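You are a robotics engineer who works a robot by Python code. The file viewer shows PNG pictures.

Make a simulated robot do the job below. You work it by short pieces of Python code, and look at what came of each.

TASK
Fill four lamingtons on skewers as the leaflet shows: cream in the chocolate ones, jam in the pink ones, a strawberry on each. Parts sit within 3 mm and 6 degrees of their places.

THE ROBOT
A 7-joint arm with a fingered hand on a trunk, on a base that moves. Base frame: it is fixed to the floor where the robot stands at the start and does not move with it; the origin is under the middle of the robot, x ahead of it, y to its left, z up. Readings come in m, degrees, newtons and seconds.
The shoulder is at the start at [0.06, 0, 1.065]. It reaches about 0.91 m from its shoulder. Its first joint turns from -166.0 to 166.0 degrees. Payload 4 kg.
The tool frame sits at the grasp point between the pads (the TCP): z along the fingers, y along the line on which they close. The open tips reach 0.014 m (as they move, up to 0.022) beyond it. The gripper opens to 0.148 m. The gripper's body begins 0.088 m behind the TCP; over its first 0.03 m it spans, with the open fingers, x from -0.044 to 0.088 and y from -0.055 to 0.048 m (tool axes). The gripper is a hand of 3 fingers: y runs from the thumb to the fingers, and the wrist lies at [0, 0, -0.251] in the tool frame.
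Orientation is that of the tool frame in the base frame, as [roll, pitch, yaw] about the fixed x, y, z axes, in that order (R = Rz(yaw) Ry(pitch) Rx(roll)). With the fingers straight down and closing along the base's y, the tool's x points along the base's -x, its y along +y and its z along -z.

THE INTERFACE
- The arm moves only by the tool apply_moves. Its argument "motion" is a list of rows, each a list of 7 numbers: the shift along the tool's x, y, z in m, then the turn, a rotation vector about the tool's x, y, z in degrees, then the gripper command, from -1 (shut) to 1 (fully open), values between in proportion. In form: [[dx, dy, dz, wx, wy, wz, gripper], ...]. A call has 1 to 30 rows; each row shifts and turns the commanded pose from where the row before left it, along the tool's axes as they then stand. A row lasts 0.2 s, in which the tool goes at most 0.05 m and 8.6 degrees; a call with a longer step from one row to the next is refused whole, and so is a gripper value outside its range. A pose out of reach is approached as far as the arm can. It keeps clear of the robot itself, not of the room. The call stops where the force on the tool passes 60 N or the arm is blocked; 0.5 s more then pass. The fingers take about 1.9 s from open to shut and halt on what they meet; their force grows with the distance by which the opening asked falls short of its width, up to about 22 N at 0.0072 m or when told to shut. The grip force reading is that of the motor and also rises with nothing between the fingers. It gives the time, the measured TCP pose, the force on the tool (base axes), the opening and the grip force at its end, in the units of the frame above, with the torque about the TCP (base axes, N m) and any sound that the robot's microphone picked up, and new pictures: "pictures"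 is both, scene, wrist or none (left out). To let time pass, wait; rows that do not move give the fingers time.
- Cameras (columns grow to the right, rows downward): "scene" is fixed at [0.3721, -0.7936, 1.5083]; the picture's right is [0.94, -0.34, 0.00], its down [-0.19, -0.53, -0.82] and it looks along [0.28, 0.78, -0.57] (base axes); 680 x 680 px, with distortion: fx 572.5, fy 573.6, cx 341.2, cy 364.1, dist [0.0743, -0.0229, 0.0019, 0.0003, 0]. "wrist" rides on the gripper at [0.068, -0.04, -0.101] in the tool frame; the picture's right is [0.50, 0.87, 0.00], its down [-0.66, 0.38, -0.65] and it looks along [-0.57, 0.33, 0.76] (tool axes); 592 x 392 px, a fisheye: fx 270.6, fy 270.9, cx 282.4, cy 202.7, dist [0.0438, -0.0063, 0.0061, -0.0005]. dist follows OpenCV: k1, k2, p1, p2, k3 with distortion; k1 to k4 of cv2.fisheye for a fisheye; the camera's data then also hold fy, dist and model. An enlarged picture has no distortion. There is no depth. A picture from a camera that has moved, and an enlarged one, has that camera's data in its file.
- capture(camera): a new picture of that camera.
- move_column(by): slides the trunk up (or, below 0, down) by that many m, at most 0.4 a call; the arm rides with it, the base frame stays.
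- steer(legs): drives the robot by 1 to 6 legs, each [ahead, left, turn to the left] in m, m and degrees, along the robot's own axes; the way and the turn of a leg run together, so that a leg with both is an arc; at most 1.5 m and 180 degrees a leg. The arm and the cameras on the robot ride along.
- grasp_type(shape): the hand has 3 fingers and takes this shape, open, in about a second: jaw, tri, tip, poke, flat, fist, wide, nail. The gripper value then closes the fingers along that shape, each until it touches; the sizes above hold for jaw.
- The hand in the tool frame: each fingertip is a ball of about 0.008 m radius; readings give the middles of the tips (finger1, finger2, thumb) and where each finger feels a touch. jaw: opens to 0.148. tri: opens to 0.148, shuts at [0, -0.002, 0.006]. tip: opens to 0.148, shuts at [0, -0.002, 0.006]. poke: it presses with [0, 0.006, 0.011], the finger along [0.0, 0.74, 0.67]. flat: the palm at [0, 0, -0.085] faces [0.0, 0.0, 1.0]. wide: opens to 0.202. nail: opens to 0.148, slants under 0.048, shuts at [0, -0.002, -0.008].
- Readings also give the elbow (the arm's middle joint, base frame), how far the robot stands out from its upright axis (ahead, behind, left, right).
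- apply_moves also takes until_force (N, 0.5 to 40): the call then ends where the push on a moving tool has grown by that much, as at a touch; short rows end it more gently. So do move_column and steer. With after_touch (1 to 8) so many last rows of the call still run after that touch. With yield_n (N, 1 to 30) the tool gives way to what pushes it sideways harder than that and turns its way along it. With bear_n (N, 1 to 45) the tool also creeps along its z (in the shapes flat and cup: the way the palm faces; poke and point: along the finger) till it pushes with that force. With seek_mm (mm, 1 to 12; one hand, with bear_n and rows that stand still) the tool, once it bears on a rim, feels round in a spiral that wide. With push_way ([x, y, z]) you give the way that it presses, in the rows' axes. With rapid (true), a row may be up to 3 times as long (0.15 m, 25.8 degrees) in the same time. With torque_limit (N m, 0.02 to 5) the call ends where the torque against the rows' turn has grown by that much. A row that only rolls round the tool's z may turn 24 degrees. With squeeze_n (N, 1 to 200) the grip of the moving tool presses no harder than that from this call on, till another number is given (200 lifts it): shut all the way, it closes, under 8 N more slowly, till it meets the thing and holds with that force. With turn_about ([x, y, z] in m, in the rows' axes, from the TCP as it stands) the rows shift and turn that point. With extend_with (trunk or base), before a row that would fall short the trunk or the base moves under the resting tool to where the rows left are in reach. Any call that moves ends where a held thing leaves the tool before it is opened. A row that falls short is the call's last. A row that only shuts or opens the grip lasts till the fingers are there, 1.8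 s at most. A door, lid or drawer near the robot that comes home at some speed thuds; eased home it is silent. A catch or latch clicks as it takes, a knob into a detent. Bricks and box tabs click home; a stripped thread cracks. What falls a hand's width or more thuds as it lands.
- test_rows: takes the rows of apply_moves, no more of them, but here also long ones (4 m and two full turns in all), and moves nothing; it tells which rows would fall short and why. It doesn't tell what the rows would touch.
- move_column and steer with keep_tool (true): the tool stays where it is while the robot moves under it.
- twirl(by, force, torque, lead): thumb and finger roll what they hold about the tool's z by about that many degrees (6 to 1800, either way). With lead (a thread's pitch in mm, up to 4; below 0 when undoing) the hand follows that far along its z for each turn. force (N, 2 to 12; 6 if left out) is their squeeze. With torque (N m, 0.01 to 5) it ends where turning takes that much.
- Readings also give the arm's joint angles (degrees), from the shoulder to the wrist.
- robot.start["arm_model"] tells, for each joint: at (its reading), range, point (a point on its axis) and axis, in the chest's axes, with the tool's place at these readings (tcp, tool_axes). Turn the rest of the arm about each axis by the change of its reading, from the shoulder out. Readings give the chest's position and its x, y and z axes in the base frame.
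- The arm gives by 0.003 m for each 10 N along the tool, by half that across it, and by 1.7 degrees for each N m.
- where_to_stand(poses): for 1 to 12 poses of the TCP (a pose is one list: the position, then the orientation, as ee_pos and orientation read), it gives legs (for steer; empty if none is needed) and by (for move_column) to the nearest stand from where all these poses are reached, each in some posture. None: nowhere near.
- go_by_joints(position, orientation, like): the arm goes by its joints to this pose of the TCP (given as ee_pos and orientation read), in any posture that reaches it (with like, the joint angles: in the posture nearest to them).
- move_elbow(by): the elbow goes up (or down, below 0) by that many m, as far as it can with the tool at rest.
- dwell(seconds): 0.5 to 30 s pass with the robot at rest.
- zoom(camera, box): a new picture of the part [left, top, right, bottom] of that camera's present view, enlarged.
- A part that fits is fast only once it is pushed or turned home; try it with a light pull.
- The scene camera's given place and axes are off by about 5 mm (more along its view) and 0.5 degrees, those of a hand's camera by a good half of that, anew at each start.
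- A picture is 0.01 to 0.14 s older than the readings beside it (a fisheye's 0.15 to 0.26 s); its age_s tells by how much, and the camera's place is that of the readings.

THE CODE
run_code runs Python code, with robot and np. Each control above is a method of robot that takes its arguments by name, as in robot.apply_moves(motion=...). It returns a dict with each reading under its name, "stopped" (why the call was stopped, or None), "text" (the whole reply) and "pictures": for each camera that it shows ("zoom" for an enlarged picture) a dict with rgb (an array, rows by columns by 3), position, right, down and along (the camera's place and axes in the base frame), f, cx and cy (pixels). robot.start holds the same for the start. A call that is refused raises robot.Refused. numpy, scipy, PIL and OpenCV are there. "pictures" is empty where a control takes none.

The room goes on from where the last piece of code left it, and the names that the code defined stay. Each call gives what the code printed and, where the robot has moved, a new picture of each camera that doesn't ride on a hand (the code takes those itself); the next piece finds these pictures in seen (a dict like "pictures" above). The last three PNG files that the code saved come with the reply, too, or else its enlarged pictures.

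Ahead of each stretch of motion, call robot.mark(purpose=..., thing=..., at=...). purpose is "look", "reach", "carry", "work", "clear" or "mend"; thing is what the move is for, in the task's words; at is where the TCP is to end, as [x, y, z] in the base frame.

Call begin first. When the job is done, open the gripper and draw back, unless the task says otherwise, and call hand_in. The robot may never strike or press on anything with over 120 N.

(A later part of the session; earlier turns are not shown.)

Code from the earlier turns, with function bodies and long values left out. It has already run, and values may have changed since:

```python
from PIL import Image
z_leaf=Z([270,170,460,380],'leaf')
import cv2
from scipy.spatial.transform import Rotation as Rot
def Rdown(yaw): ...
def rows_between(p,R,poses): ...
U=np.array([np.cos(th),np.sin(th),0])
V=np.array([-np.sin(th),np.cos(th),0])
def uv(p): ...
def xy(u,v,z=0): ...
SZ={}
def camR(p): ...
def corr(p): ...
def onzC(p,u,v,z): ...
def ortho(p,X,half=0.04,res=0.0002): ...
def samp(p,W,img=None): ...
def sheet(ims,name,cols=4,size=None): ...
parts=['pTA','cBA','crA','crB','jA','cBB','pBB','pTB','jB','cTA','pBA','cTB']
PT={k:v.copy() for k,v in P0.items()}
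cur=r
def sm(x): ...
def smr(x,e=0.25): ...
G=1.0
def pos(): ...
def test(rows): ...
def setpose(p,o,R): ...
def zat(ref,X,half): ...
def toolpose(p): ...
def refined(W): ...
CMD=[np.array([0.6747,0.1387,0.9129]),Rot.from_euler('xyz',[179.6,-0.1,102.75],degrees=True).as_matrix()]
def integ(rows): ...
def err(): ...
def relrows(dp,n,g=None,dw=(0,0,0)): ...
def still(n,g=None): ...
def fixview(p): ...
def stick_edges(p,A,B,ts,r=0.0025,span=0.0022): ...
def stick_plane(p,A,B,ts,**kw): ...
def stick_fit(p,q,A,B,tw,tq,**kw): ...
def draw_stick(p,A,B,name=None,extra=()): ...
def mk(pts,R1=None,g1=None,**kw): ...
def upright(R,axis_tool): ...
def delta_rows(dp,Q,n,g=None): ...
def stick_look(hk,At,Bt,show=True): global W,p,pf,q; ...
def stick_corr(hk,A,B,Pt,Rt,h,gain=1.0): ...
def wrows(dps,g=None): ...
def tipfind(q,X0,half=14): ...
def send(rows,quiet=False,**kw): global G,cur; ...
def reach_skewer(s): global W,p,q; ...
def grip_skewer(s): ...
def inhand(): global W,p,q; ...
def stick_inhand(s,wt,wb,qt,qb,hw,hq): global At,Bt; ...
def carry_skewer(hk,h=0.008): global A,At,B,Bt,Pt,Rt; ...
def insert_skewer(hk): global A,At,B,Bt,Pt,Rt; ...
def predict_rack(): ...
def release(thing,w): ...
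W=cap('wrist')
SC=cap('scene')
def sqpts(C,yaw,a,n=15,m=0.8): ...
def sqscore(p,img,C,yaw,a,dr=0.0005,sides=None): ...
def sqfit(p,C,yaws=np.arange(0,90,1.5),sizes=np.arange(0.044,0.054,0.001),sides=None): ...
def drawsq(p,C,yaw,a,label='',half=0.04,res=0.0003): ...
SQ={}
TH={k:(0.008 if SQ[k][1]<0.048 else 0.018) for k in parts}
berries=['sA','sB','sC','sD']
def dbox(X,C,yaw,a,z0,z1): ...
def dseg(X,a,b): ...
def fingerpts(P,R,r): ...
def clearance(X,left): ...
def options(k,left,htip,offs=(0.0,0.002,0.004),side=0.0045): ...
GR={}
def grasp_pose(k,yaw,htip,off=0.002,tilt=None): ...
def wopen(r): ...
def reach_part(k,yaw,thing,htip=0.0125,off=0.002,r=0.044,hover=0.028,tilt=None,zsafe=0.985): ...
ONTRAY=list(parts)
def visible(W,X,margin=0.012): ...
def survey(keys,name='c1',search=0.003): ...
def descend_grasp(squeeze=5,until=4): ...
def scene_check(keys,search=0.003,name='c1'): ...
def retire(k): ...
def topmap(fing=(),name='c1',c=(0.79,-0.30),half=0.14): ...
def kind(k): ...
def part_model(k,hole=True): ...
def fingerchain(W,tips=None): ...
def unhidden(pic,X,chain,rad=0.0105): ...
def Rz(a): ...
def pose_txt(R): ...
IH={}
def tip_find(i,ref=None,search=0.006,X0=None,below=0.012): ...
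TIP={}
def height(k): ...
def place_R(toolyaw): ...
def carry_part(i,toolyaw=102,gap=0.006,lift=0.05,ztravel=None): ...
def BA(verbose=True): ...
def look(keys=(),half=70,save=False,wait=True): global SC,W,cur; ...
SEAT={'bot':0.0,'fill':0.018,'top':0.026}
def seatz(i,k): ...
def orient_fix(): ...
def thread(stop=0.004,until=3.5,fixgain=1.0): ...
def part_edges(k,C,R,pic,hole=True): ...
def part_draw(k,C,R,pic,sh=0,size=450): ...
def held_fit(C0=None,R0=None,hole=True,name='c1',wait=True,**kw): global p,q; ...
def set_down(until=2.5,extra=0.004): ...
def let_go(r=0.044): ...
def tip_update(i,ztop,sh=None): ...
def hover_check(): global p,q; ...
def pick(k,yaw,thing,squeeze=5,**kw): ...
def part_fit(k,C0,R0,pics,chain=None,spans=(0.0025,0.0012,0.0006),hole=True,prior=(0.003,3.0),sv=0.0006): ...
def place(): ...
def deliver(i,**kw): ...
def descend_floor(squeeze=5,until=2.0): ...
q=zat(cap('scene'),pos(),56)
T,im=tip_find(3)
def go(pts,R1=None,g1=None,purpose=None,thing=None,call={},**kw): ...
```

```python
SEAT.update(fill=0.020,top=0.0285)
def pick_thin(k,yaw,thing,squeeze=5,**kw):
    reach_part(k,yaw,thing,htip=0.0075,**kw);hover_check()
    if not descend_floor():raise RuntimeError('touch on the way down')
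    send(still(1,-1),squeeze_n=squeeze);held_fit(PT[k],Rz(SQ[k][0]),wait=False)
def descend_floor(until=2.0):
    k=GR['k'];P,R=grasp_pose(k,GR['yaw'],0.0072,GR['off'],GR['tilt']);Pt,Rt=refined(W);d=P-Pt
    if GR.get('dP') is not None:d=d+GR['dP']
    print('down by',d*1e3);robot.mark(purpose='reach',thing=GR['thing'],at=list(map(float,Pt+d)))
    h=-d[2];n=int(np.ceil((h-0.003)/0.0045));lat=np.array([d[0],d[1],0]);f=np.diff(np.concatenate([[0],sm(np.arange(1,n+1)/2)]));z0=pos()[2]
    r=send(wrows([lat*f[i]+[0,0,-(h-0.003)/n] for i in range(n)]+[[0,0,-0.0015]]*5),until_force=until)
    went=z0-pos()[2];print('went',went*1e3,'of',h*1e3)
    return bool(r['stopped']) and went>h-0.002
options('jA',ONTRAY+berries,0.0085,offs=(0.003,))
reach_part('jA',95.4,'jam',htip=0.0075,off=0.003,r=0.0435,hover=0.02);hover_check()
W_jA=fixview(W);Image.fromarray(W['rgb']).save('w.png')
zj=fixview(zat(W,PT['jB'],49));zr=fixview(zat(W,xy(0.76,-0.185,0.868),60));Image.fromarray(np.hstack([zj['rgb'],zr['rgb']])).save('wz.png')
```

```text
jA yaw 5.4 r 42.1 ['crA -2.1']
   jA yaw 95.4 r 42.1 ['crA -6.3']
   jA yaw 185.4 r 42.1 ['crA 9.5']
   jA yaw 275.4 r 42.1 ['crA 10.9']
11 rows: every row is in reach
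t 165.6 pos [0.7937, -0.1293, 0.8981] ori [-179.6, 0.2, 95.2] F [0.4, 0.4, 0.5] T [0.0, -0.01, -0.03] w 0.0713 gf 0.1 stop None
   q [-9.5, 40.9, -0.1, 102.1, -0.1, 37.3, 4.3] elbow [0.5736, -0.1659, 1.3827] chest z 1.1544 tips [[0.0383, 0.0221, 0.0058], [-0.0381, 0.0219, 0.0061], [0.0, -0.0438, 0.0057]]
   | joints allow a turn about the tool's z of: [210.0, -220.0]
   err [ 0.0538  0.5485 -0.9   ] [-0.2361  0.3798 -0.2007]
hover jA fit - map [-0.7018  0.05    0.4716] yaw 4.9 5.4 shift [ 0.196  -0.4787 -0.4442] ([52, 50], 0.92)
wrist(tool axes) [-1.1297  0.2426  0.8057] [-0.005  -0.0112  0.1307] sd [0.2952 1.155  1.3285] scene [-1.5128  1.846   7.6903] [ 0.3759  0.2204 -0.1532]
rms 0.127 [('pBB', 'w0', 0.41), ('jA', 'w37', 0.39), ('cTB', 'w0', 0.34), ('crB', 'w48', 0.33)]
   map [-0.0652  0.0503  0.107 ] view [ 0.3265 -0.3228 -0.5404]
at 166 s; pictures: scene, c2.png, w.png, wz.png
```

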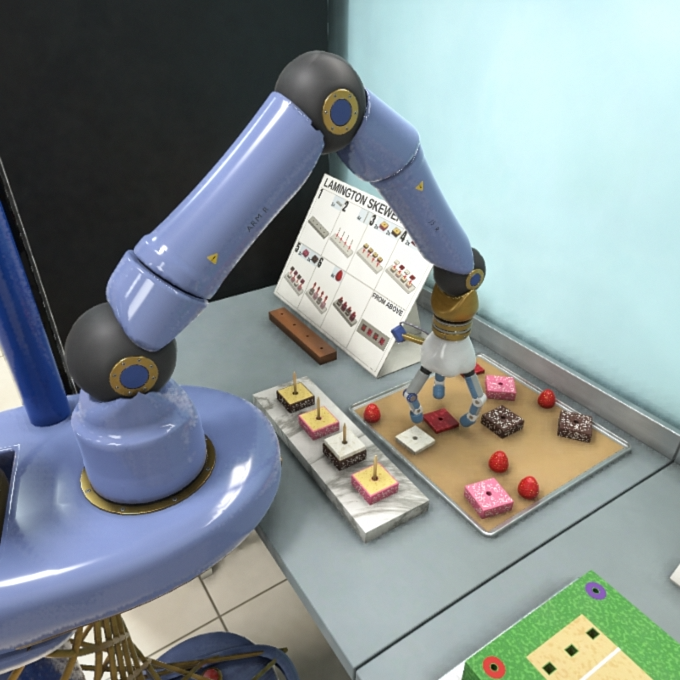

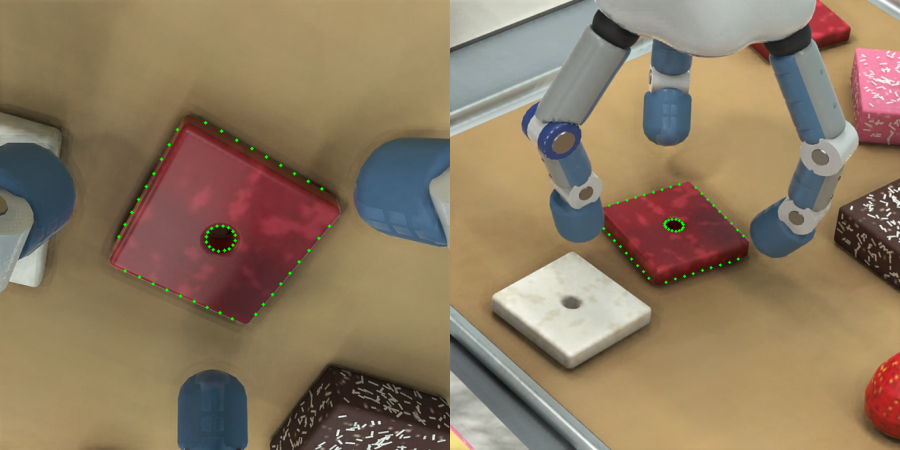

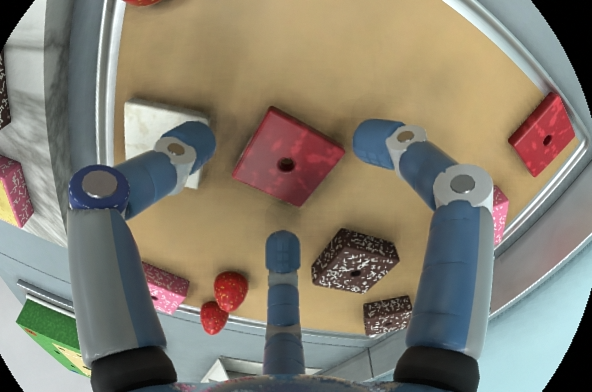

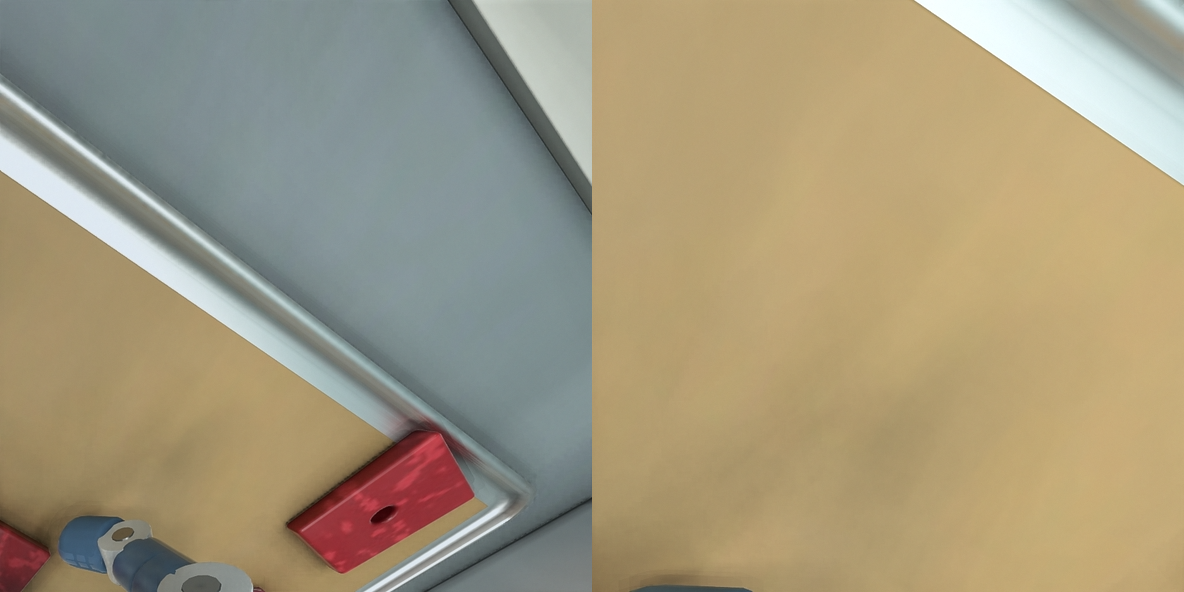

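```python
P,R=grasp_pose('jA',185.0,0.0075,0.003);GR.update(P=P,R=R,yaw=185.0)
tgt=P+[0,0,0.016];n=13;f=smr(np.arange(1,n+1)/n,0.18);w=Rot.from_matrix(CMD[1].T@R).as_rotvec()
rows=rows_between(CMD[0],CMD[1],[(CMD[0]+(tgt-CMD[0])*x,CMD[1]@Rot.from_rotvec(w*x).as_matrix(),G) for x in f]);print(max(np.linalg.norm(r[3:6]) for r in rows))
if test(rows):
    robot.mark(purpose='reach',thing='jam',at=list(map(float,tgt)));send(rows);hover_check()
    W_jA2=fixview(W);zj2=fixview(zat(W,PT['jB'],49));zc2=fixview(zat(W,PT['crA']-U*0.03,70))
    if not descend_floor():raise RuntimeError('touch')
    send(still(1,-1),squeeze_n=5);held_fit(PT['jA'],Rz(SQ['jA'][0]),wait=False)
```

```text
8.405253283302093
13 rows: every row is in reach
t 169.1 pos [0.7961, -0.1331, 0.8951] ori [-179.7, -0.2, -174.7] F [0.5, -0.2, 0.0] T [0.01, 0.02, 0.02] w 0.0713 gf 0.1 stop None
   q [7.3, 43.6, 21.6, 101.9, -24.0, 39.4, -67.4] elbow [0.5872, -0.2248, 1.3736] chest z 1.1544 tips [[0.0383, 0.0221, 0.0058], [-0.0381, 0.0219, 0.0061], [0.0, -0.0438, 0.0057]]
   | joints allow a turn about the tool's z of: [300.0, -130.0]
   err [-0.7292 -0.5955  0.1   ] [-0.3167  0.1723  0.3005]
hover jA fit - map [-0.476   0.1167  0.3422] yaw 5.4 5.4 shift [-0.4565 -0.1738 -0.5564] ([52, 47], 0.98)
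wrist(tool axes) [-1.0576  0.3096  0.8202] [-0.0025 -0.0154  0.136 ] sd [0.2726 1.1516 1.3258] scene [-1.5522  1.8593  7.724 ] [ 0.3818  0.2232 -0.1552]
rms 0.127 [('pBB', 'w0', 0.41), ('jA', 'w37', 0.4), ('crB', 'w48', 0.35), ('cTB', 'w0', 0.34)]
   map [0.039  0.0797 0.0555] view [-0.3028 -0.02   -0.6068]
down by [  0.8941   0.2193 -15.796 ]
t 171.4 pos [0.797, -0.1303, 0.8786] ori [-179.8, -0.2, -174.8] F [0.1, -0.4, 1.3] T [0.03, -0.03, 0.02] w 0.0712 gf 0.0 stop stopped in row 7: the force on the tool changed by as much as was asked; the commanded pose now lies on the row's line, as far along as the tool got
   q [6.6, 45.5, 20.7, 101.6, -24.7, 37.7, -66.7] elbow [0.5931, -0.226, 1.3675] chest z 1.1544 tips [[0.0383, 0.0221, 0.0058], [-0.0381, 0.0219, 0.0061], [0.0, -0.0438, 0.0057]]
   | touch: [-, [-0.0371, 0.0226, 0.0146], -]
   | joints allow a turn about the tool's z of: [300.0, -130.0]
   | stopped in row 7: the force on the tool changed by as much as was asked; the commanded pose now lies on the row's line, as far along as the tool got
   err [-0.7233  1.9851  0.    ] [-0.217   0.1814  0.2003]
went 16.599999999999948 of 15.796018557059366
t 173.1 pos [0.7969, -0.1304, 0.8783] ori [-179.7, -0.3, -174.8] F [0.0, -0.3, 0.8] T [0.04, 0.02, -0.01] w 0.0472 gf 5.4 stop None
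   q [6.5, 45.5, 20.7, 101.5, -24.7, 37.8, -66.7] elbow [0.5931, -0.226, 1.3675] chest z 1.1544 tips [[0.0293, 0.0167, 0.0054], [-0.0297, 0.0165, 0.006], [-0.0005, -0.0284, 0.0054]]
   | mean force: [0.07, 0.22, 0.91]
   | touch: [[0.0231, 0.016, 0.0069], [-0.0241, 0.016, 0.0061], [0.0003, -0.0228, 0.0059]]
   | joints allow a turn about the tool's z of: [300.0, -130.0]
   err [-0.8233  1.8851 -0.3   ] [-0.3255  0.2721  0.2008]
held jA [ 0.7979 -0.1299  0.8738] yaw -7.1 tilt (-0.0, 0.1) in hand [-1.0044  1.313   4.8853] view shift [ 0.1274 -0.1454 -0.0649] ([42, 37], 1.0)
at 173 s; pictures: scene, c2.png, c1.png
```

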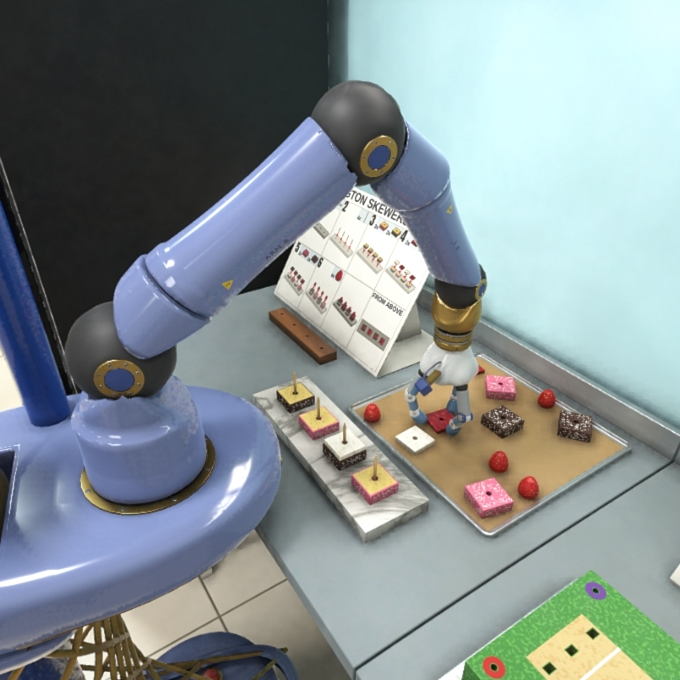

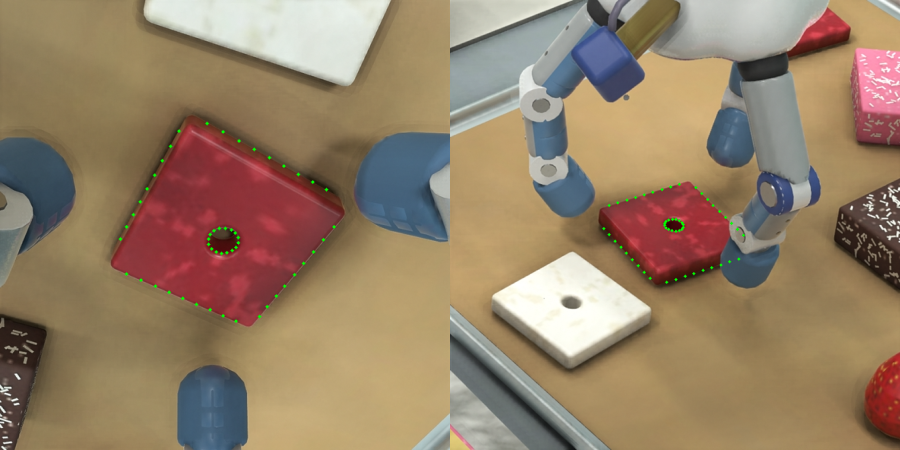

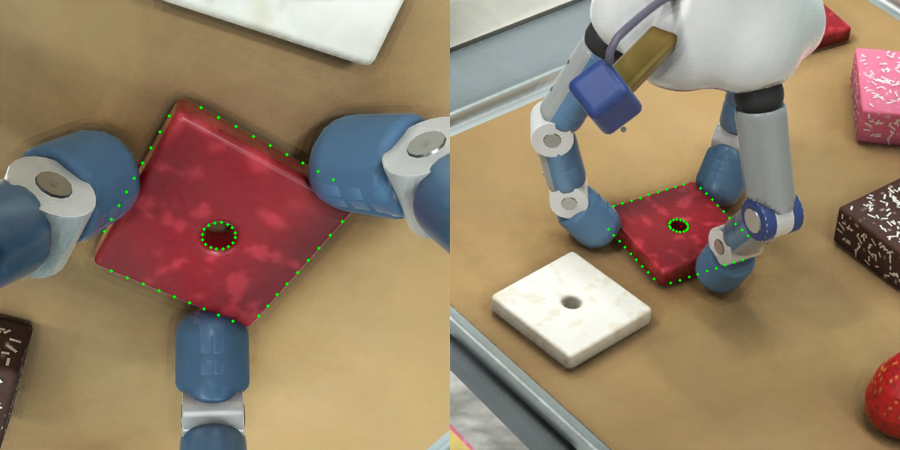

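```python
deliver(4)
```

```text
tip check [-0.6043 -1.2164  0.0798]
17 rows: every row is in reach
t 176.9 pos [0.6214, -0.2465, 0.968] ori [-179.4, -0.4, 102.0] F [0.0, -0.4, 0.2] T [0.02, 0.01, 0.02] w 0.0477 gf 4.7 stop None
   q [14.0, 11.0, 6.3, 138.4, -1.9, 31.3, -18.2] elbow [0.4292, -0.2246, 1.4811] chest z 1.1544 tips [[0.0293, 0.0167, 0.0054], [-0.0299, 0.017, 0.0057], [-0.0005, -0.0284, 0.0054]]
   | touch: [[0.0235, 0.0155, 0.0062], [-0.024, 0.0171, 0.0057], [-0.0001, -0.021, 0.0061]]
   | joints allow a turn about the tool's z of: [260.0, -220.0]
   err [-0.125   0.5016  1.3473] [-0.0553  0.4576 -0.2249]
held jA [ 0.624  -0.246   0.9636] yaw 0.2 tilt (0.8, 0.0) in hand [-0.7745  2.2034  4.3709] view shift [-0.388  -0.0739 -0.3685] ([41, 39], 0.88)
   hole - tip [0.9117 1.6444 7.8881]
t 179.9 pos [0.6195, -0.2486, 0.9208] ori [-179.6, -0.3, 102.2] F [0.1, 0.1, -0.3] T [-0.01, -0.04, 0.0] w 0.0468 gf 5.0 stop None
   q [13.1, 19.2, 4.9, 139.9, -3.9, 21.6, -16.9] elbow [0.4712, -0.2374, 1.4588] chest z 1.1544 tips [[0.0293, 0.0167, 0.0054], [-0.0299, 0.017, 0.0057], [-0.0005, -0.0284, 0.0054]]
   | touch: [[0.0243, 0.0164, 0.0056], [-0.0231, 0.0167, 0.0065], [-0.0001, -0.0205, 0.0057]]
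   | joints allow a turn about the tool's z of: [260.0, -220.0]
   err [-0.3152 -0.5631  1.884 ] [-0.1115  0.2409 -0.0265]
held jA [ 0.6224 -0.2487  0.9159] yaw 0.3 tilt (0.2, 0.1) in hand [-0.8574  2.0935  4.9201] view shift [ 0.4856 -0.4051 -0.1679] ([24, 24], 1.0)
   middle - hole [ 0.1303 -1.4558] over seat 4.4
set down: went 5.1 of 4.4 stopped in row 6:  [-1.1, -0.1, 2.1] ['touch: [[0.0236, 0.0157, 0.0067], [-0.0243, 0.0167, 0.0054], [-0.0004, -0.021, 0.0062]]']
held jA [ 0.6222 -0.2462  0.9103] yaw 0.5 tilt (0.8, -0.3) in hand [-0.5851  3.0198  4.9719] view shift [-0.345  0.01  -0.002] ([34, 35], 0.93)
PLACED jA on 4 off [-0.0883  1.0589] height err -1.1 yaw 0.5 tilt (0.8, -0.3)
   stick inliers 1.0 1.0 dia 5.04 5.07
tip 4 [ 0.4504 -0.3914]
at 184 s; pictures: scene, c1.png, c3.png
```

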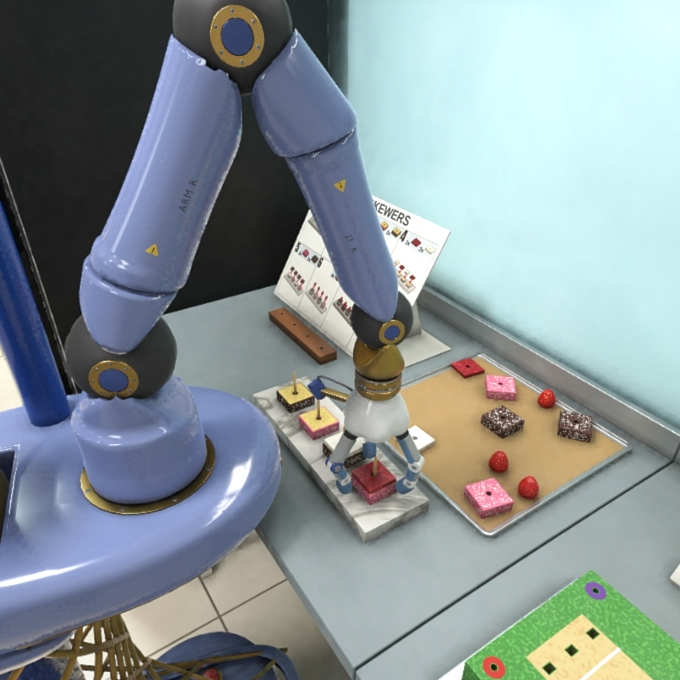

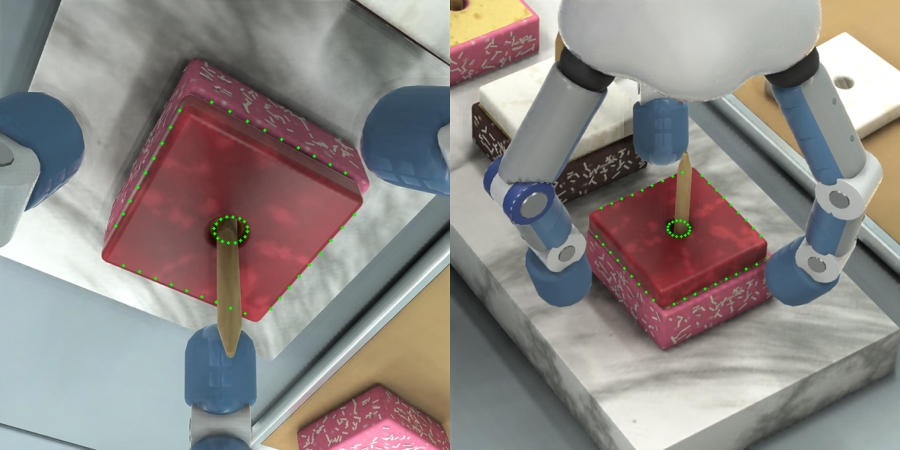

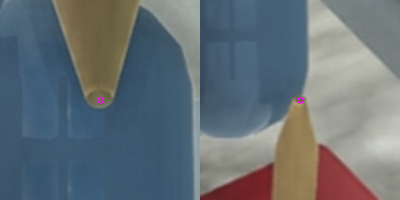

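```python
import matplotlib;matplotlib.use('Agg');import matplotlib.pyplot as plt
fig,ax=plt.subplots(2,2,figsize=(13,9))
def section(a,pics,pts,along,axis,title):
    for j,(pic,nm) in enumerate(pics):
        v=np.mean([samp(pic,pts+along*t) for t in np.linspace(-0.004,0.004,9)],0);x=(pts@axis)*1e3
        o,_=corr(pic);c=pts[len(pts)//2];sl=((c-o)@axis)/(o[2]-c[2])
        a.plot(x,v[:,0]-v[:,2]+0,'--',color='C%d'%j);a.plot(x,v.mean(1),color='C%d'%j,label='%s slope %.2f'%(nm,sl))
    a.legend();a.grid();a.set_title(title)
zf=0.8645
pts=np.array([xy(0.845,v,zf) for v in np.linspace(-0.205,-0.16,450)])
section(ax[0,0],[(zj,'w1'),(SZ['jB'],'scene'),(W_jA2,'w2')],pts,U,V,'left rim u=.845')
pts=np.array([xy(u,-0.33,zf) for u in np.linspace(0.615,0.665,450)])
wn=zat(W,xy(0.64,-0.36,zf),60);setpose(wn,wn['position']+(IH['Pt']-toolpose(W)[0]),camR(wn))
section(ax[0,1],[(SZ['crA'],'scene'),(W_jA,'w1')],pts,V,U,'near rim v=-.33')
ax[1,0].imshow(ortho(zj,np.array([*PT['jB'][:2],zf]),0.07,0.0002));ax[1,1].imshow(ortho(SZ['jB'],np.array([*PT['jB'][:2],zf]),0.07,0.0002))
plt.tight_layout();plt.savefig('c1.png');print(uv(PT['jB']),uv(PT['crA']),uv(PT['pTB']),PT['jB'][2],SQ['jB'],SQ['pTB'])
```

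```text
Traceback (most recent call last):
  File "code75", line 2, in <module>
    import matplotlib;matplotlib.use('Agg');import matplotlib.pyplot as plt
    ^^^^^^^^^^^^^^^^^
ModuleNotFoundError: No module named 'matplotlib'
at 184 s; pictures: none, as the robot has not moved
```

```python
zf=0.8645
def strip(pic,c,axis,along,lo,hi,nm):
    x=np.linspace(lo,hi,900);t=np.linspace(-0.0025,0.0025,90);P=c+(x[None,:,None]-c@axis)*axis+t[:,None,None]*along
    im=np.clip(samp(pic,P),0,255).astype(np.uint8).copy();o,_=corr(pic);sl=((c-o)@axis)/(o[2]-c[2])
    for m in range(int(np.ceil(lo*1e3)),int(hi*1e3)+1):
        X=int((m/1e3-lo)/(hi-lo)*899);cv2.line(im,(X,80 if m%5 else 68),(X,89),(255,0,0),1)
        if m%5==0:cv2.putText(im,str(m),(X-18,64),0,0.45,(255,0,0),1)
    cv2.putText(im,'%s slope %.2f'%(nm,sl),(4,16),0,0.55,(0,0,255),1);return im
ims=[strip(x,xy(0.845,-0.183,zf),V,U,-0.205,-0.16,n) for x,n in[(zj,'w1'),(SZ['jB'],'scene'),(W_jA2,'w2')]]
ims+=[strip(x,xy(0.638,-0.33,zf),U,V,0.615,0.66,n) for x,n in[(SZ['crA'],'scene'),(W_jA,'w1')]]
sheet(ims,'c1',1)
sheet([ortho(zj,np.array([*PT['jB'][:2],zf]),0.07,0.00025),ortho(SZ['jB'],np.array([*PT['jB'][:2],zf]),0.07,0.00025)],'c2')
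print(uv(PT['jB']),uv(PT['crA']),uv(PT['pTB']),PT['jB'][2],SQ['jB'],SQ['pTB'])
```

```text
[ 0.8988 -0.208 ] [ 0.6799 -0.317 ] [ 0.8984 -0.2921] 0.8737948541717715 [np.float64(5.111095674106707), 0.047] [np.float64(61.34773152480233), 0.05]
at 184 s; pictures: c1.png, c2.png
```

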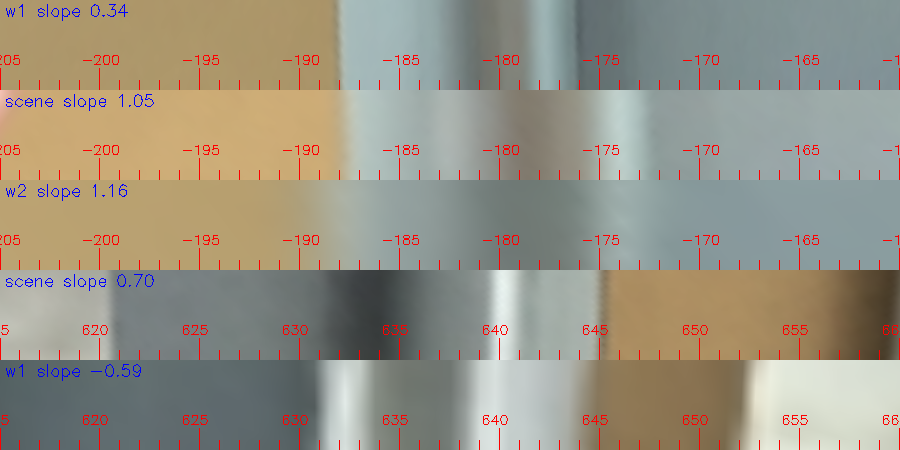

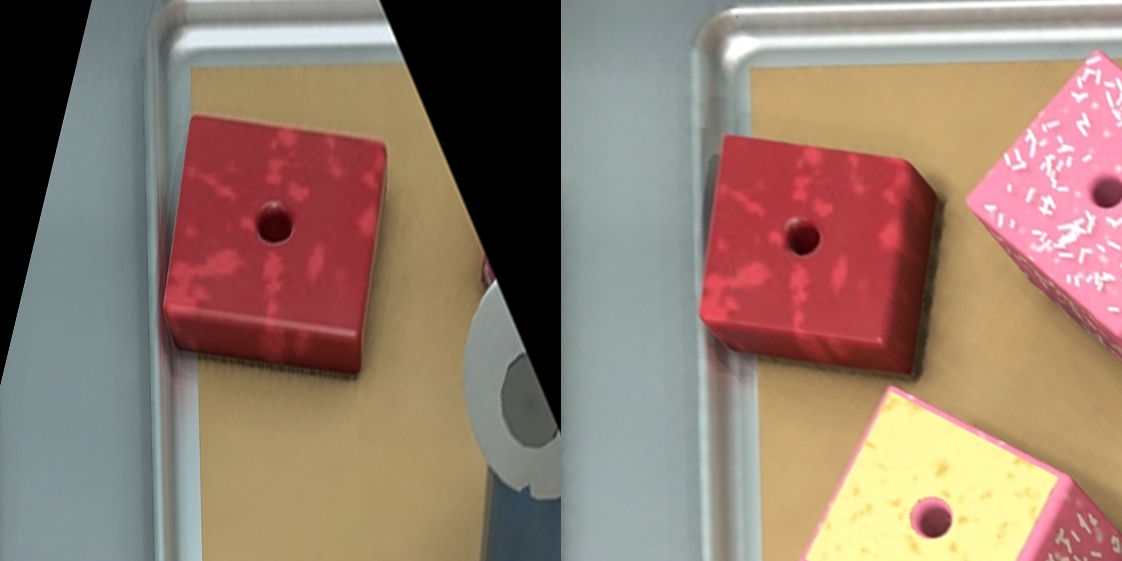

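```python
ZF=0.865
for k in parts:
    if kind(k)=='top':TH[k]=0.019
rim=[xy(0.9625,-0.1762,ZF+0.003),xy(0.971,-0.515,ZF+0.003),xy(0.6405,-0.5235,ZF+0.003),xy(0.6325,-0.1845,ZF+0.003)]
def finger_axis(r):
    sl=np.radians(np.interp(r,[0.01,0.025,0.044,0.082],[55,45,35,0]));s=np.linspace(0,0.016,5);a=np.stack([r+s*np.sin(sl),s*np.cos(sl)],1)
    s2=np.linspace(0.006,0.024,4);return np.vstack([a,a[-1]+np.stack([s2*np.sin(sl*0.5),s2*np.cos(sl*0.5)],1)])
def search(k,left,yaws,dus,dvs,side=0.0025,htip=0.0078):
    C=PT[k];y0=SQ[k][0];a_=SQ[k][1];out=[];rs=np.arange(0.008,0.082,0.0005)
    for yaw in yaws:
        R=Rdown(yaw);D=np.array([[0.866,0.5,0],[-0.866,0.5,0],[0,-1,0]])@R.T
        for du in dus:
            for dv in dvs:
                P=C+du*U+dv*V;P[2]=ZF+htip
                X=P+rs[None,:,None]*D[:,None];X2=X.copy();X2[...,2]=ZF+0.004;ds=dbox(X2,C,y0,a_,ZF,ZF+0.008)
                hit=ds<0.007
                if not hit.any(1).all():continue
                ic=np.array([np.where(h)[0].max() for h in hit]);io=max(np.where(d<0.008+side)[0].max() for d in ds)+1
                if io>=len(rs):continue
                r=rs[io];loc=(X[np.arange(3),ic]-C)@Rz(y0);ax=np.abs(loc[:,:2]).argmax(1);corner=a_/2-np.abs(loc[np.arange(3),1-ax])
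                nn=np.zeros((3,3));nn[np.arange(3),ax]=np.sign(loc[np.arange(3),ax]);ang=np.degrees(np.arccos(np.clip(((nn@Rz(y0).T)*D).sum(1),-1,1)))
                if corner.min()<0.003 or ang.max()>50:continue
                pts=[]
                for j in range(3):
                    for rr in (r,(r+rs[ic[j]])/2,rs[ic[j]]):
                        A=finger_axis(rr);pts.append(P+A[:,:1]*D[j]+A[:,1:]*np.array([0,0,1]))
                pts=np.concatenate(pts);c={o:dbox(pts,PT[o],SQ[o][0],SQ[o][1],ZF,ZF+TH[o]).min()-0.0085 for o in left if o in parts and o!=k}
                c['rim']=min(dseg(pts,rim[i],rim[(i+1)%4]).min() for i in range(4))-0.0025-0.008;m=min(c,key=c.get)
                out.append((round(c[m]*1e3,1),m,yaw,round(du*1e3),round(dv*1e3),round(r*1e3,1),np.round(rs[ic]*1e3),np.round(corner*1e3,1),np.round(ang)))
    out.sort(key=lambda x:-x[0]);return out
res=search('jB',['pTB'],np.arange(125,245,2.5),np.arange(-0.018,0.0181,0.002),np.arange(-0.022,0.0121,0.002))
for x in res[:14]:print(x)
print([x for x in res if x[8].max()<41][:3])
```

```text
(np.float64(3.0), 'pTB', np.float64(167.5), -12, -20, np.float64(44.5), array([32., 41., 10.]), array([21.7, 10.8, 11.4]), array([48., 12., 18.]))
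(np.float64(2.4), 'rim', np.float64(167.5), -10, -18, np.float64(43.0), array([34., 39., 12.]), array([17.6, 12.6, 12.5]), array([48., 12., 18.]))
(np.float64(1.9), 'pTB', np.float64(167.5), -10, -20, np.float64(42.5), array([34., 39., 10.]), array([19.5, 10.6, 13.4]), array([48., 12., 18.]))
(np.float64(1.7), 'pTB', np.float64(167.5), -8, -18, np.float64(42.5), array([37., 37., 12.]), array([15.1, 12.4, 14.3]), array([48., 12., 18.]))
(np.float64(1.7), 'pTB', np.float64(170.0), -14, -20, np.float64(47.0), array([27., 43.,  9.]), array([20.9, 12.9,  9.9]), array([45., 15., 15.]))
(np.float64(1.5), 'rim', np.float64(170.0), -12, -18, np.float64(45.5), array([30., 41., 11.]), array([22. , 14.6, 11.1]), array([45., 15., 15.]))
(np.float64(1.4), 'rim', np.float64(167.5), -14, -20, np.float64(46.5), array([29., 43.,  9.]), array([22.9, 10.9,  9.6]), array([48., 12., 18.]))
(np.float64(1.4), 'rim', np.float64(167.5), -8, -16, np.float64(42.0), array([37., 37., 14.]), array([13.5, 14.5, 13.5]), array([48., 12., 18.]))
(np.float64(1.2), 'rim', np.float64(170.0), -10, -16, np.float64(43.5), array([32., 40., 14.]), array([18. , 16.5, 12.2]), array([45., 15., 15.]))
(np.float64(1.2), 'pTB', np.float64(170.0), -8, -16, np.float64(41.5), array([35., 38., 14.]), array([16. , 16.2, 14. ]), array([45., 15., 15.]))
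(np.float64(1.0), 'pTB', np.float64(170.0), -10, -18, np.float64(43.0), array([33., 39., 12.]), array([19.6, 14.4, 13. ]), array([45., 15., 15.]))
(np.float64(0.9), 'rim', np.float64(170.0), -8, -14, np.float64(41.5), array([35., 38., 16.]), array([14. , 18.2, 13.3]), array([45., 15., 15.]))
(np.float64(0.8), 'rim', np.float64(167.5), -12, -18, np.float64(45.0), array([31., 41., 12.]), array([20. , 12.8, 10.5]), array([48., 12., 18.]))
(np.float64(0.7), 'pTB', np.float64(170.0), -12, -20, np.float64(45.0), array([30., 41.,  9.]), array([23.3, 12.6, 11.9]), array([45., 15., 15.]))
[(np.float64(-0.6), 'pTB', np.float64(175.0), -14, -16, np.float64(49.0), array([25., 45., 13.]), array([21.6, 20.9,  9.6]), array([40., 20., 10.])), (np.float64(-0.7), 'rim', np.float64(175.0), -6, -10, np.float64(41.5), array([34., 37., 20.]), array([12.6, 21.6, 15.4]), array([40., 20., 10.])), (np.float64(-0.8), 'pTB', np.float64(175.0), -16, -18, np.float64(50.5), array([22., 47., 11.]), array([17.7, 19.4,  8.2]), array([40., 20., 10.]))]
at 184 s; pictures: none, as the robot has not moved
```

```python
import types
code=search.__code__
def search2(k,left,yaws,dus,dvs,side=0.0025,htip=0.0078,amax=50):
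    consts=tuple(amax if (c==50 and isinstance(c,int)) else c for c in code.co_consts)
    return types.FunctionType(code.replace(co_consts=consts),globals(),'s',search.__defaults__)(k,left,yaws,dus,dvs,side,htip)
res=search2('jB',['pTB'],np.arange(160,171,2.5),np.arange(-0.014,-0.0019,0.001),np.arange(-0.022,-0.009,0.001),side=0.003,amax=56)
for y in np.arange(160,171,2.5):
    for x in [x for x in res if x[2]==y][:3]:print([np.round(v,1).tolist() if not isinstance(v,str) else v for v in x])
def cand(k,yaw,du,dv,r):
    P=PT[k]+du*U+dv*V;P[2]=ZF+0.0078+0.006;return P,Rdown(yaw),r
topmap([cand('jB',165,-0.009,-0.017,0.0435)],c=(0.89,-0.23),half=0.085)
print('leaflet',uv(onzC(z_leaf,378,672,0.861)),uv(onzC(z_leaf,621,580,0.863)))
```

```text
[1.3, 'rim', 160.0, -12, -21, 44.5, [37.0, 40.0, 8.0], [15.6, 4.5, 10.8], [55.0, 5.0, 25.0]]
[0.9, 'rim', 160.0, -13, -21, 45.0, [36.0, 41.0, 8.0], [16.9, 4.4, 9.8], [55.0, 5.0, 25.0]]
[0.4, 'rim', 160.0, -12, -20, 44.5, [37.0, 40.0, 10.0], [14.6, 5.4, 10.0], [55.0, 5.0, 25.0]]
[2.8, 'rim', 162.5, -11, -21, 43.5, [37.0, 39.0, 8.0], [16.8, 6.2, 12.1], [53.0, 7.0, 23.0]]
[2.4, 'rim', 162.5, -12, -21, 44.0, [35.0, 40.0, 8.0], [18.1, 6.2, 11.1], [53.0, 7.0, 23.0]]
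[2.0, 'rim', 162.5, -11, -20, 43.5, [37.0, 39.0, 10.0], [15.8, 7.2, 11.6], [53.0, 7.0, 23.0]]
[3.6, 'rim', 165.0, -11, -21, 43.5, [35.0, 39.0, 8.0], [19.3, 7.9, 12.5], [50.0, 10.0, 20.0]]
[3.4, 'rim', 165.0, -10, -20, 42.5, [36.0, 38.0, 10.0], [17.0, 8.9, 13.0], [50.0, 10.0, 20.0]]
[3.3, 'pTB', 165.0, -10, -21, 43.0, [36.0, 38.0, 8.0], [18.0, 7.9, 13.5], [50.0, 10.0, 20.0]]
[2.8, 'pTB', 167.5, -13, -21, 46.0, [30.0, 42.0, 8.0], [23.1, 9.9, 11.0], [48.0, 12.0, 18.0]]
[2.6, 'rim', 167.5, -12, -20, 45.0, [32.0, 41.0, 10.0], [21.7, 10.8, 11.4], [48.0, 12.0, 18.0]]
[2.5, 'rim', 167.5, -11, -19, 44.0, [33.0, 40.0, 11.0], [19.8, 11.7, 11.9], [48.0, 12.0, 18.0]]
[1.6, 'pTB', 170.0, -14, -20, 47.5, [27.0, 43.0, 9.0], [20.9, 12.9, 9.9], [45.0, 15.0, 15.0]]
[1.6, 'rim', 170.0, -13, -19, 46.5, [29.0, 42.0, 10.0], [23.1, 13.7, 10.5], [45.0, 15.0, 15.0]]
[1.5, 'pTB', 170.0, -9, -16, 43.0, [34.0, 39.0, 14.0], [16.8, 16.3, 13.2], [45.0, 15.0, 15.0]]
leaflet [ 0.7376 -0.1294] [ 0.9257 -0.1322]
at 184 s; pictures: c1.png
```

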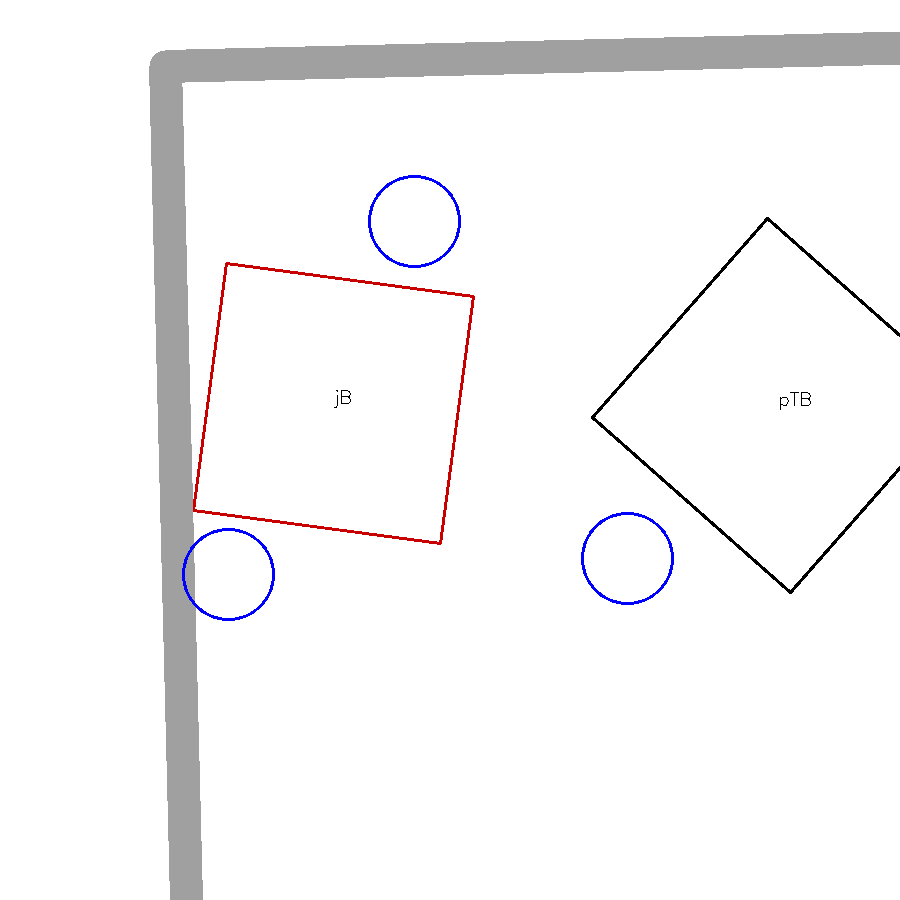

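```python
res=search2('crA',[],np.arange(-12,320,5.0),np.arange(-0.012,0.0121,0.003),np.arange(-0.012,0.0121,0.003),side=0.0035,amax=42)
for y in np.arange(-12,320,5.0):
    for x in [x for x in res if x[2]==y][:1]:print([np.round(v,1).tolist() if not isinstance(v,str) else v for v in x])
```

```text
[-3.7, 'rim', -12.0, -12, 12, 55.5, [50.0, 20.0, 20.0], [9.4, 10.4, 22.7], [30.0, 0.0, 30.0]]
[-2.7, 'rim', -7.0, -12, 12, 59.0, [53.0, 20.0, 19.0], [4.0, 12.1, 20.8], [35.0, 5.0, 25.0]]
[-3.6, 'rim', -2.0, 0, -12, 50.5, [24.0, 30.0, 45.0], [9.3, 6.5, 9.1], [40.0, 10.0, 20.0]]
[1.1, 'rim', 8.0, 12, -3, 50.0, [25.0, 45.0, 35.0], [3.6, 4.3, 5.7], [40.0, 20.0, 10.0]]
[1.4, 'rim', 13.0, 9, 0, 48.5, [26.0, 43.0, 31.0], [7.7, 4.6, 11.7], [35.0, 25.0, 5.0]]
[1.3, 'rim', 18.0, 3, 0, 44.0, [32.0, 39.0, 31.0], [7.4, 4.1, 20.4], [30.0, 30.0, 0.0]]
[1.4, 'rim', 23.0, 0, 3, 43.0, [33.0, 38.0, 28.0], [12.4, 5.1, 21.5], [25.0, 35.0, 5.0]]
[1.5, 'rim', 28.0, 6, 12, 55.0, [25.0, 49.0, 19.0], [20.6, 3.8, 19.6], [20.0, 40.0, 10.0]]
[20.3, 'rim', 38.0, 12, -3, 42.0, [19.0, 35.0, 37.0], [16.0, 12.9, 22.8], [10.0, 40.0, 20.0]]
[23.8, 'rim', 43.0, 12, 0, 41.5, [19.0, 36.0, 35.0], [20.7, 15.0, 21.0], [5.0, 35.0, 25.0]]
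[21.8, 'rim', 48.0, 12, 0, 42.0, [19.0, 34.0, 36.0], [22.3, 18.6, 17.5], [0.0, 30.0, 30.0]]
[19.3, 'rim', 53.0, 12, 3, 41.0, [18.0, 36.0, 35.0], [20.1, 20.6, 16.0], [5.0, 25.0, 35.0]]
[15.8, 'rim', 58.0, 12, 6, 42.5, [18.0, 38.0, 33.0], [15.6, 23.1, 14.9], [10.0, 20.0, 40.0]]
[-1.1, 'rim', 68.0, 0, -12, 44.5, [34.0, 19.0, 38.0], [22.9, 19.1, 10.9], [20.0, 10.0, 40.0]]
[-0.8, 'rim', 73.0, 0, -12, 41.5, [35.0, 19.0, 36.0], [21.0, 20.7, 15.0], [25.0, 5.0, 35.0]]
[-0.8, 'rim', 78.0, 3, -12, 43.0, [33.0, 18.0, 37.0], [19.3, 21.7, 17.1], [30.0, 0.0, 30.0]]
[-0.5, 'rim', 83.0, 3, -12, 41.0, [35.0, 18.0, 36.0], [16.0, 20.1, 20.6], [35.0, 5.0, 25.0]]
[-0.1, 'rim', 88.0, 6, -12, 42.5, [33.0, 18.0, 38.0], [14.9, 15.6, 23.1], [40.0, 10.0, 20.0]]
[-3.8, 'rim', 98.0, -12, -9, 56.5, [50.0, 24.0, 18.0], [4.0, 18.8, 18.8], [40.0, 20.0, 10.0]]
[-3.8, 'rim', 103.0, -12, -12, 56.5, [51.0, 22.0, 17.0], [7.5, 19.4, 14.2], [35.0, 25.0, 5.0]]
[-3.7, 'rim', 108.0, -12, 12, 55.5, [20.0, 50.0, 20.0], [22.7, 9.4, 10.4], [30.0, 30.0, 0.0]]
[-2.7, 'rim', 113.0, -12, 12, 59.0, [19.0, 53.0, 20.0], [20.8, 4.0, 12.1], [25.0, 35.0, 5.0]]
[-3.6, 'rim', 118.0, 0, -12, 50.5, [45.0, 24.0, 30.0], [9.1, 9.3, 6.5], [20.0, 40.0, 10.0]]
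[1.1, 'rim', 128.0, 12, -3, 50.0, [35.0, 25.0, 45.0], [5.7, 3.6, 4.3], [10.0, 40.0, 20.0]]
[1.4, 'rim', 133.0, 9, 0, 48.5, [31.0, 26.0, 43.0], [11.7, 7.7, 4.6], [5.0, 35.0, 25.0]]
[1.5, 'rim', 138.0, 9, 3, 51.0, [28.0, 25.0, 46.0], [14.2, 13.3, 3.0], [0.0, 30.0, 30.0]]
[1.4, 'rim', 143.0, 0, 3, 43.0, [28.0, 33.0, 38.0], [21.5, 12.5, 5.1], [5.0, 25.0, 35.0]]
[1.5, 'rim', 148.0, 6, 12, 55.0, [19.0, 25.0, 49.0], [19.6, 20.6, 3.8], [10.0, 20.0, 40.0]]
[20.3, 'rim', 158.0, 12, -3, 42.0, [37.0, 19.0, 35.0], [22.8, 16.0, 12.9], [20.0, 10.0, 40.0]]
[23.8, 'rim', 163.0, 12, 0, 41.5, [35.0, 19.0, 36.0], [21.0, 20.7, 15.0], [25.0, 5.0, 35.0]]
[21.8, 'rim', 168.0, 12, 0, 42.0, [36.0, 19.0, 34.0], [17.5, 22.3, 18.6], [30.0, 0.0, 30.0]]
[19.3, 'rim', 173.0, 12, 3, 41.0, [35.0, 18.0, 36.0], [16.0, 20.1, 20.6], [35.0, 5.0, 25.0]]
[15.8, 'rim', 178.0, 12, 6, 42.5, [33.0, 18.0, 38.0], [14.9, 15.6, 23.1], [40.0, 10.0, 20.0]]
[-1.1, 'rim', 188.0, 0, -12, 44.5, [38.0, 34.0, 19.0], [10.9, 22.9, 19.1], [40.0, 20.0, 10.0]]
[-0.7, 'rim', 193.0, 0, -12, 41.5, [36.0, 35.0, 19.0], [15.0, 21.0, 20.7], [35.0, 25.0, 5.0]]
[-0.8, 'rim', 198.0, 3, -12, 43.0, [37.0, 33.0, 18.0], [17.1, 19.3, 21.7], [30.0, 30.0, 0.0]]
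[-0.5, 'rim', 203.0, 3, -12, 41.0, [36.0, 35.0, 18.0], [20.6, 16.0, 20.1], [25.0, 35.0, 5.0]]
[-0.1, 'rim', 208.0, 6, -12, 42.5, [38.0, 33.0, 18.0], [23.1, 14.9, 15.6], [20.0, 40.0, 10.0]]
[-3.8, 'rim', 218.0, -12, -9, 56.5, [18.0, 50.0, 24.0], [18.8, 4.0, 18.8], [10.0, 40.0, 20.0]]
[-3.8, 'rim', 223.0, -12, -12, 56.5, [17.0, 51.0, 22.0], [14.2, 7.5, 19.4], [5.0, 35.0, 25.0]]
[-3.7, 'rim', 228.0, -12, 12, 55.5, [20.0, 20.0, 50.0], [10.4, 22.7, 9.4], [0.0, 30.0, 30.0]]
[-2.7, 'rim', 233.0, -12, 12, 59.0, [20.0, 19.0, 53.0], [12.1, 20.8, 4.0], [5.0, 25.0, 35.0]]
[-3.6, 'rim', 238.0, 0, -12, 50.5, [30.0, 45.0, 24.0], [6.5, 9.1, 9.3], [10.0, 20.0, 40.0]]
[1.1, 'rim', 248.0, 12, -3, 50.0, [45.0, 35.0, 25.0], [4.3, 5.7, 3.6], [20.0, 10.0, 40.0]]
[1.4, 'rim', 253.0, 9, 0, 48.5, [43.0, 31.0, 26.0], [4.6, 11.7, 7.7], [25.0, 5.0, 35.0]]
[1.5, 'rim', 258.0, 9, 3, 51.0, [46.0, 28.0, 25.0], [3.0, 14.2, 13.3], [30.0, 0.0, 30.0]]
[1.4, 'rim', 263.0, 0, 3, 43.0, [38.0, 28.0, 33.0], [5.1, 21.5, 12.5], [35.0, 5.0, 25.0]]
[1.5, 'rim', 268.0, 6, 12, 55.0, [49.0, 19.0, 25.0], [3.8, 19.6, 20.6], [40.0, 10.0, 20.0]]
[20.3, 'rim', 278.0, 12, -3, 42.0, [35.0, 37.0, 19.0], [12.9, 22.8, 16.0], [40.0, 20.0, 10.0]]
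[23.8, 'rim', 283.0, 12, 0, 41.5, [36.0, 35.0, 19.0], [15.0, 21.0, 20.7], [35.0, 25.0, 5.0]]
[21.8, 'rim', 288.0, 12, 0, 42.0, [34.0, 36.0, 19.0], [18.6, 17.5, 22.3], [30.0, 30.0, 0.0]]
[19.3, 'rim', 293.0, 12, 3, 41.0, [36.0, 35.0, 18.0], [20.6, 16.0, 20.1], [25.0, 35.0, 5.0]]
[15.8, 'rim', 298.0, 12, 6, 42.5, [38.0, 33.0, 18.0], [23.1, 14.9, 15.6], [20.0, 40.0, 10.0]]
[-1.1, 'rim', 308.0, 0, -12, 44.5, [19.0, 38.0, 34.0], [19.1, 10.9, 22.9], [10.0, 40.0, 20.0]]
[-0.7, 'rim', 313.0, 0, -12, 41.5, [19.0, 36.0, 35.0], [20.7, 15.0, 21.0], [5.0, 35.0, 25.0]]
[-0.8, 'rim', 318.0, 3, -12, 43.0, [18.0, 37.0, 33.0], [21.7, 17.1, 19.3], [0.0, 30.0, 30.0]]
at 184 s; pictures: none, as the robot has not moved
```

```python
def grasp_pose(k,yaw,htip,off=0.002,tilt=None):
    R=Rdown(yaw)
    if tilt is not None:R=Rot.from_rotvec(tilt,degrees=True).as_matrix()@R
    o=np.array([0,off,0]) if np.isscalar(off) else -R.T@(off[0]*U+off[1]*V)
    return np.array([PT[k][0],PT[k][1],ZF+htip])-R@(o+[0,0,0.006]),R
def show_fingers(name='c1'):
    k=GR['k'];P,R=grasp_pose(k,GR['yaw'],GR['htip'],GR['off'],GR['tilt']);C=np.array([*PT[k][:2],ZF+0.005]);ims=[]
    for pic in (fixview(zat(W,PT[k],130)),zat(SC,PT[k],56)):
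        im=ortho(pic,C,0.07,0.0003).copy();n=im.shape[0]//2
        for t in cur['fingertips']:
            d=R@np.array(t)+P-C;cv2.circle(im,(int(n-d@V/0.0003),int(n-d@U/0.0003)),26,(0,0,255),1)
        ims.append(im)
    sheet(ims,name)
reach_part('jB',166,'jam',htip=0.0075,off=(-0.0105,-0.0195),r=0.0432,hover=0.024)
hover_check();show_fingers()
```

```text
15 rows: every row is in reach
t 186.9 pos [0.9156, -0.0249, 0.9012] ori [-179.5, -0.3, 166.1] F [0.2, -0.4, 0.0] T [-0.02, -0.04, 0.01] w 0.0712 gf 0.0 stop None
   q [-8.4, 64.0, 19.2, 56.7, -19.7, 62.6, -49.5] elbow [0.6423, -0.1481, 1.2715] chest z 1.1544 tips [[0.0379, 0.0219, 0.0059], [-0.0381, 0.0225, 0.0062], [-0.0001, -0.0434, 0.0056]]
   | joints allow a turn about the tool's z of: [250.0, -130.0]
   err [-0.9612  0.9204 -1.3   ] [-0.4129  0.4117  0.1013]
hover jB fit - map [-0.0408  0.1192  0.2372] yaw 4.7 5.1 shift [ 0.0158 -0.2159 -0.2946] ([48, 42], 0.99)
wrist(tool axes) [-1.1001  0.2934  0.813 ] [ 0.0012 -0.0065  0.1416] sd [0.2604 1.1502 1.3256] scene [-1.5024  1.8967  7.8195] [ 0.3857  0.2213 -0.1519]
rms 0.126 [('pBB', 'w0', 0.41), ('jA', 'w37', 0.39), ('cTB', 'w0', 0.37), ('crB', 'w48', 0.35)]
   map [-0.0358 -0.0382  0.0599] view [ 0.1054  0.0584 -0.3051]
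at 187 s; pictures: scene, c2.png, c1.png
```

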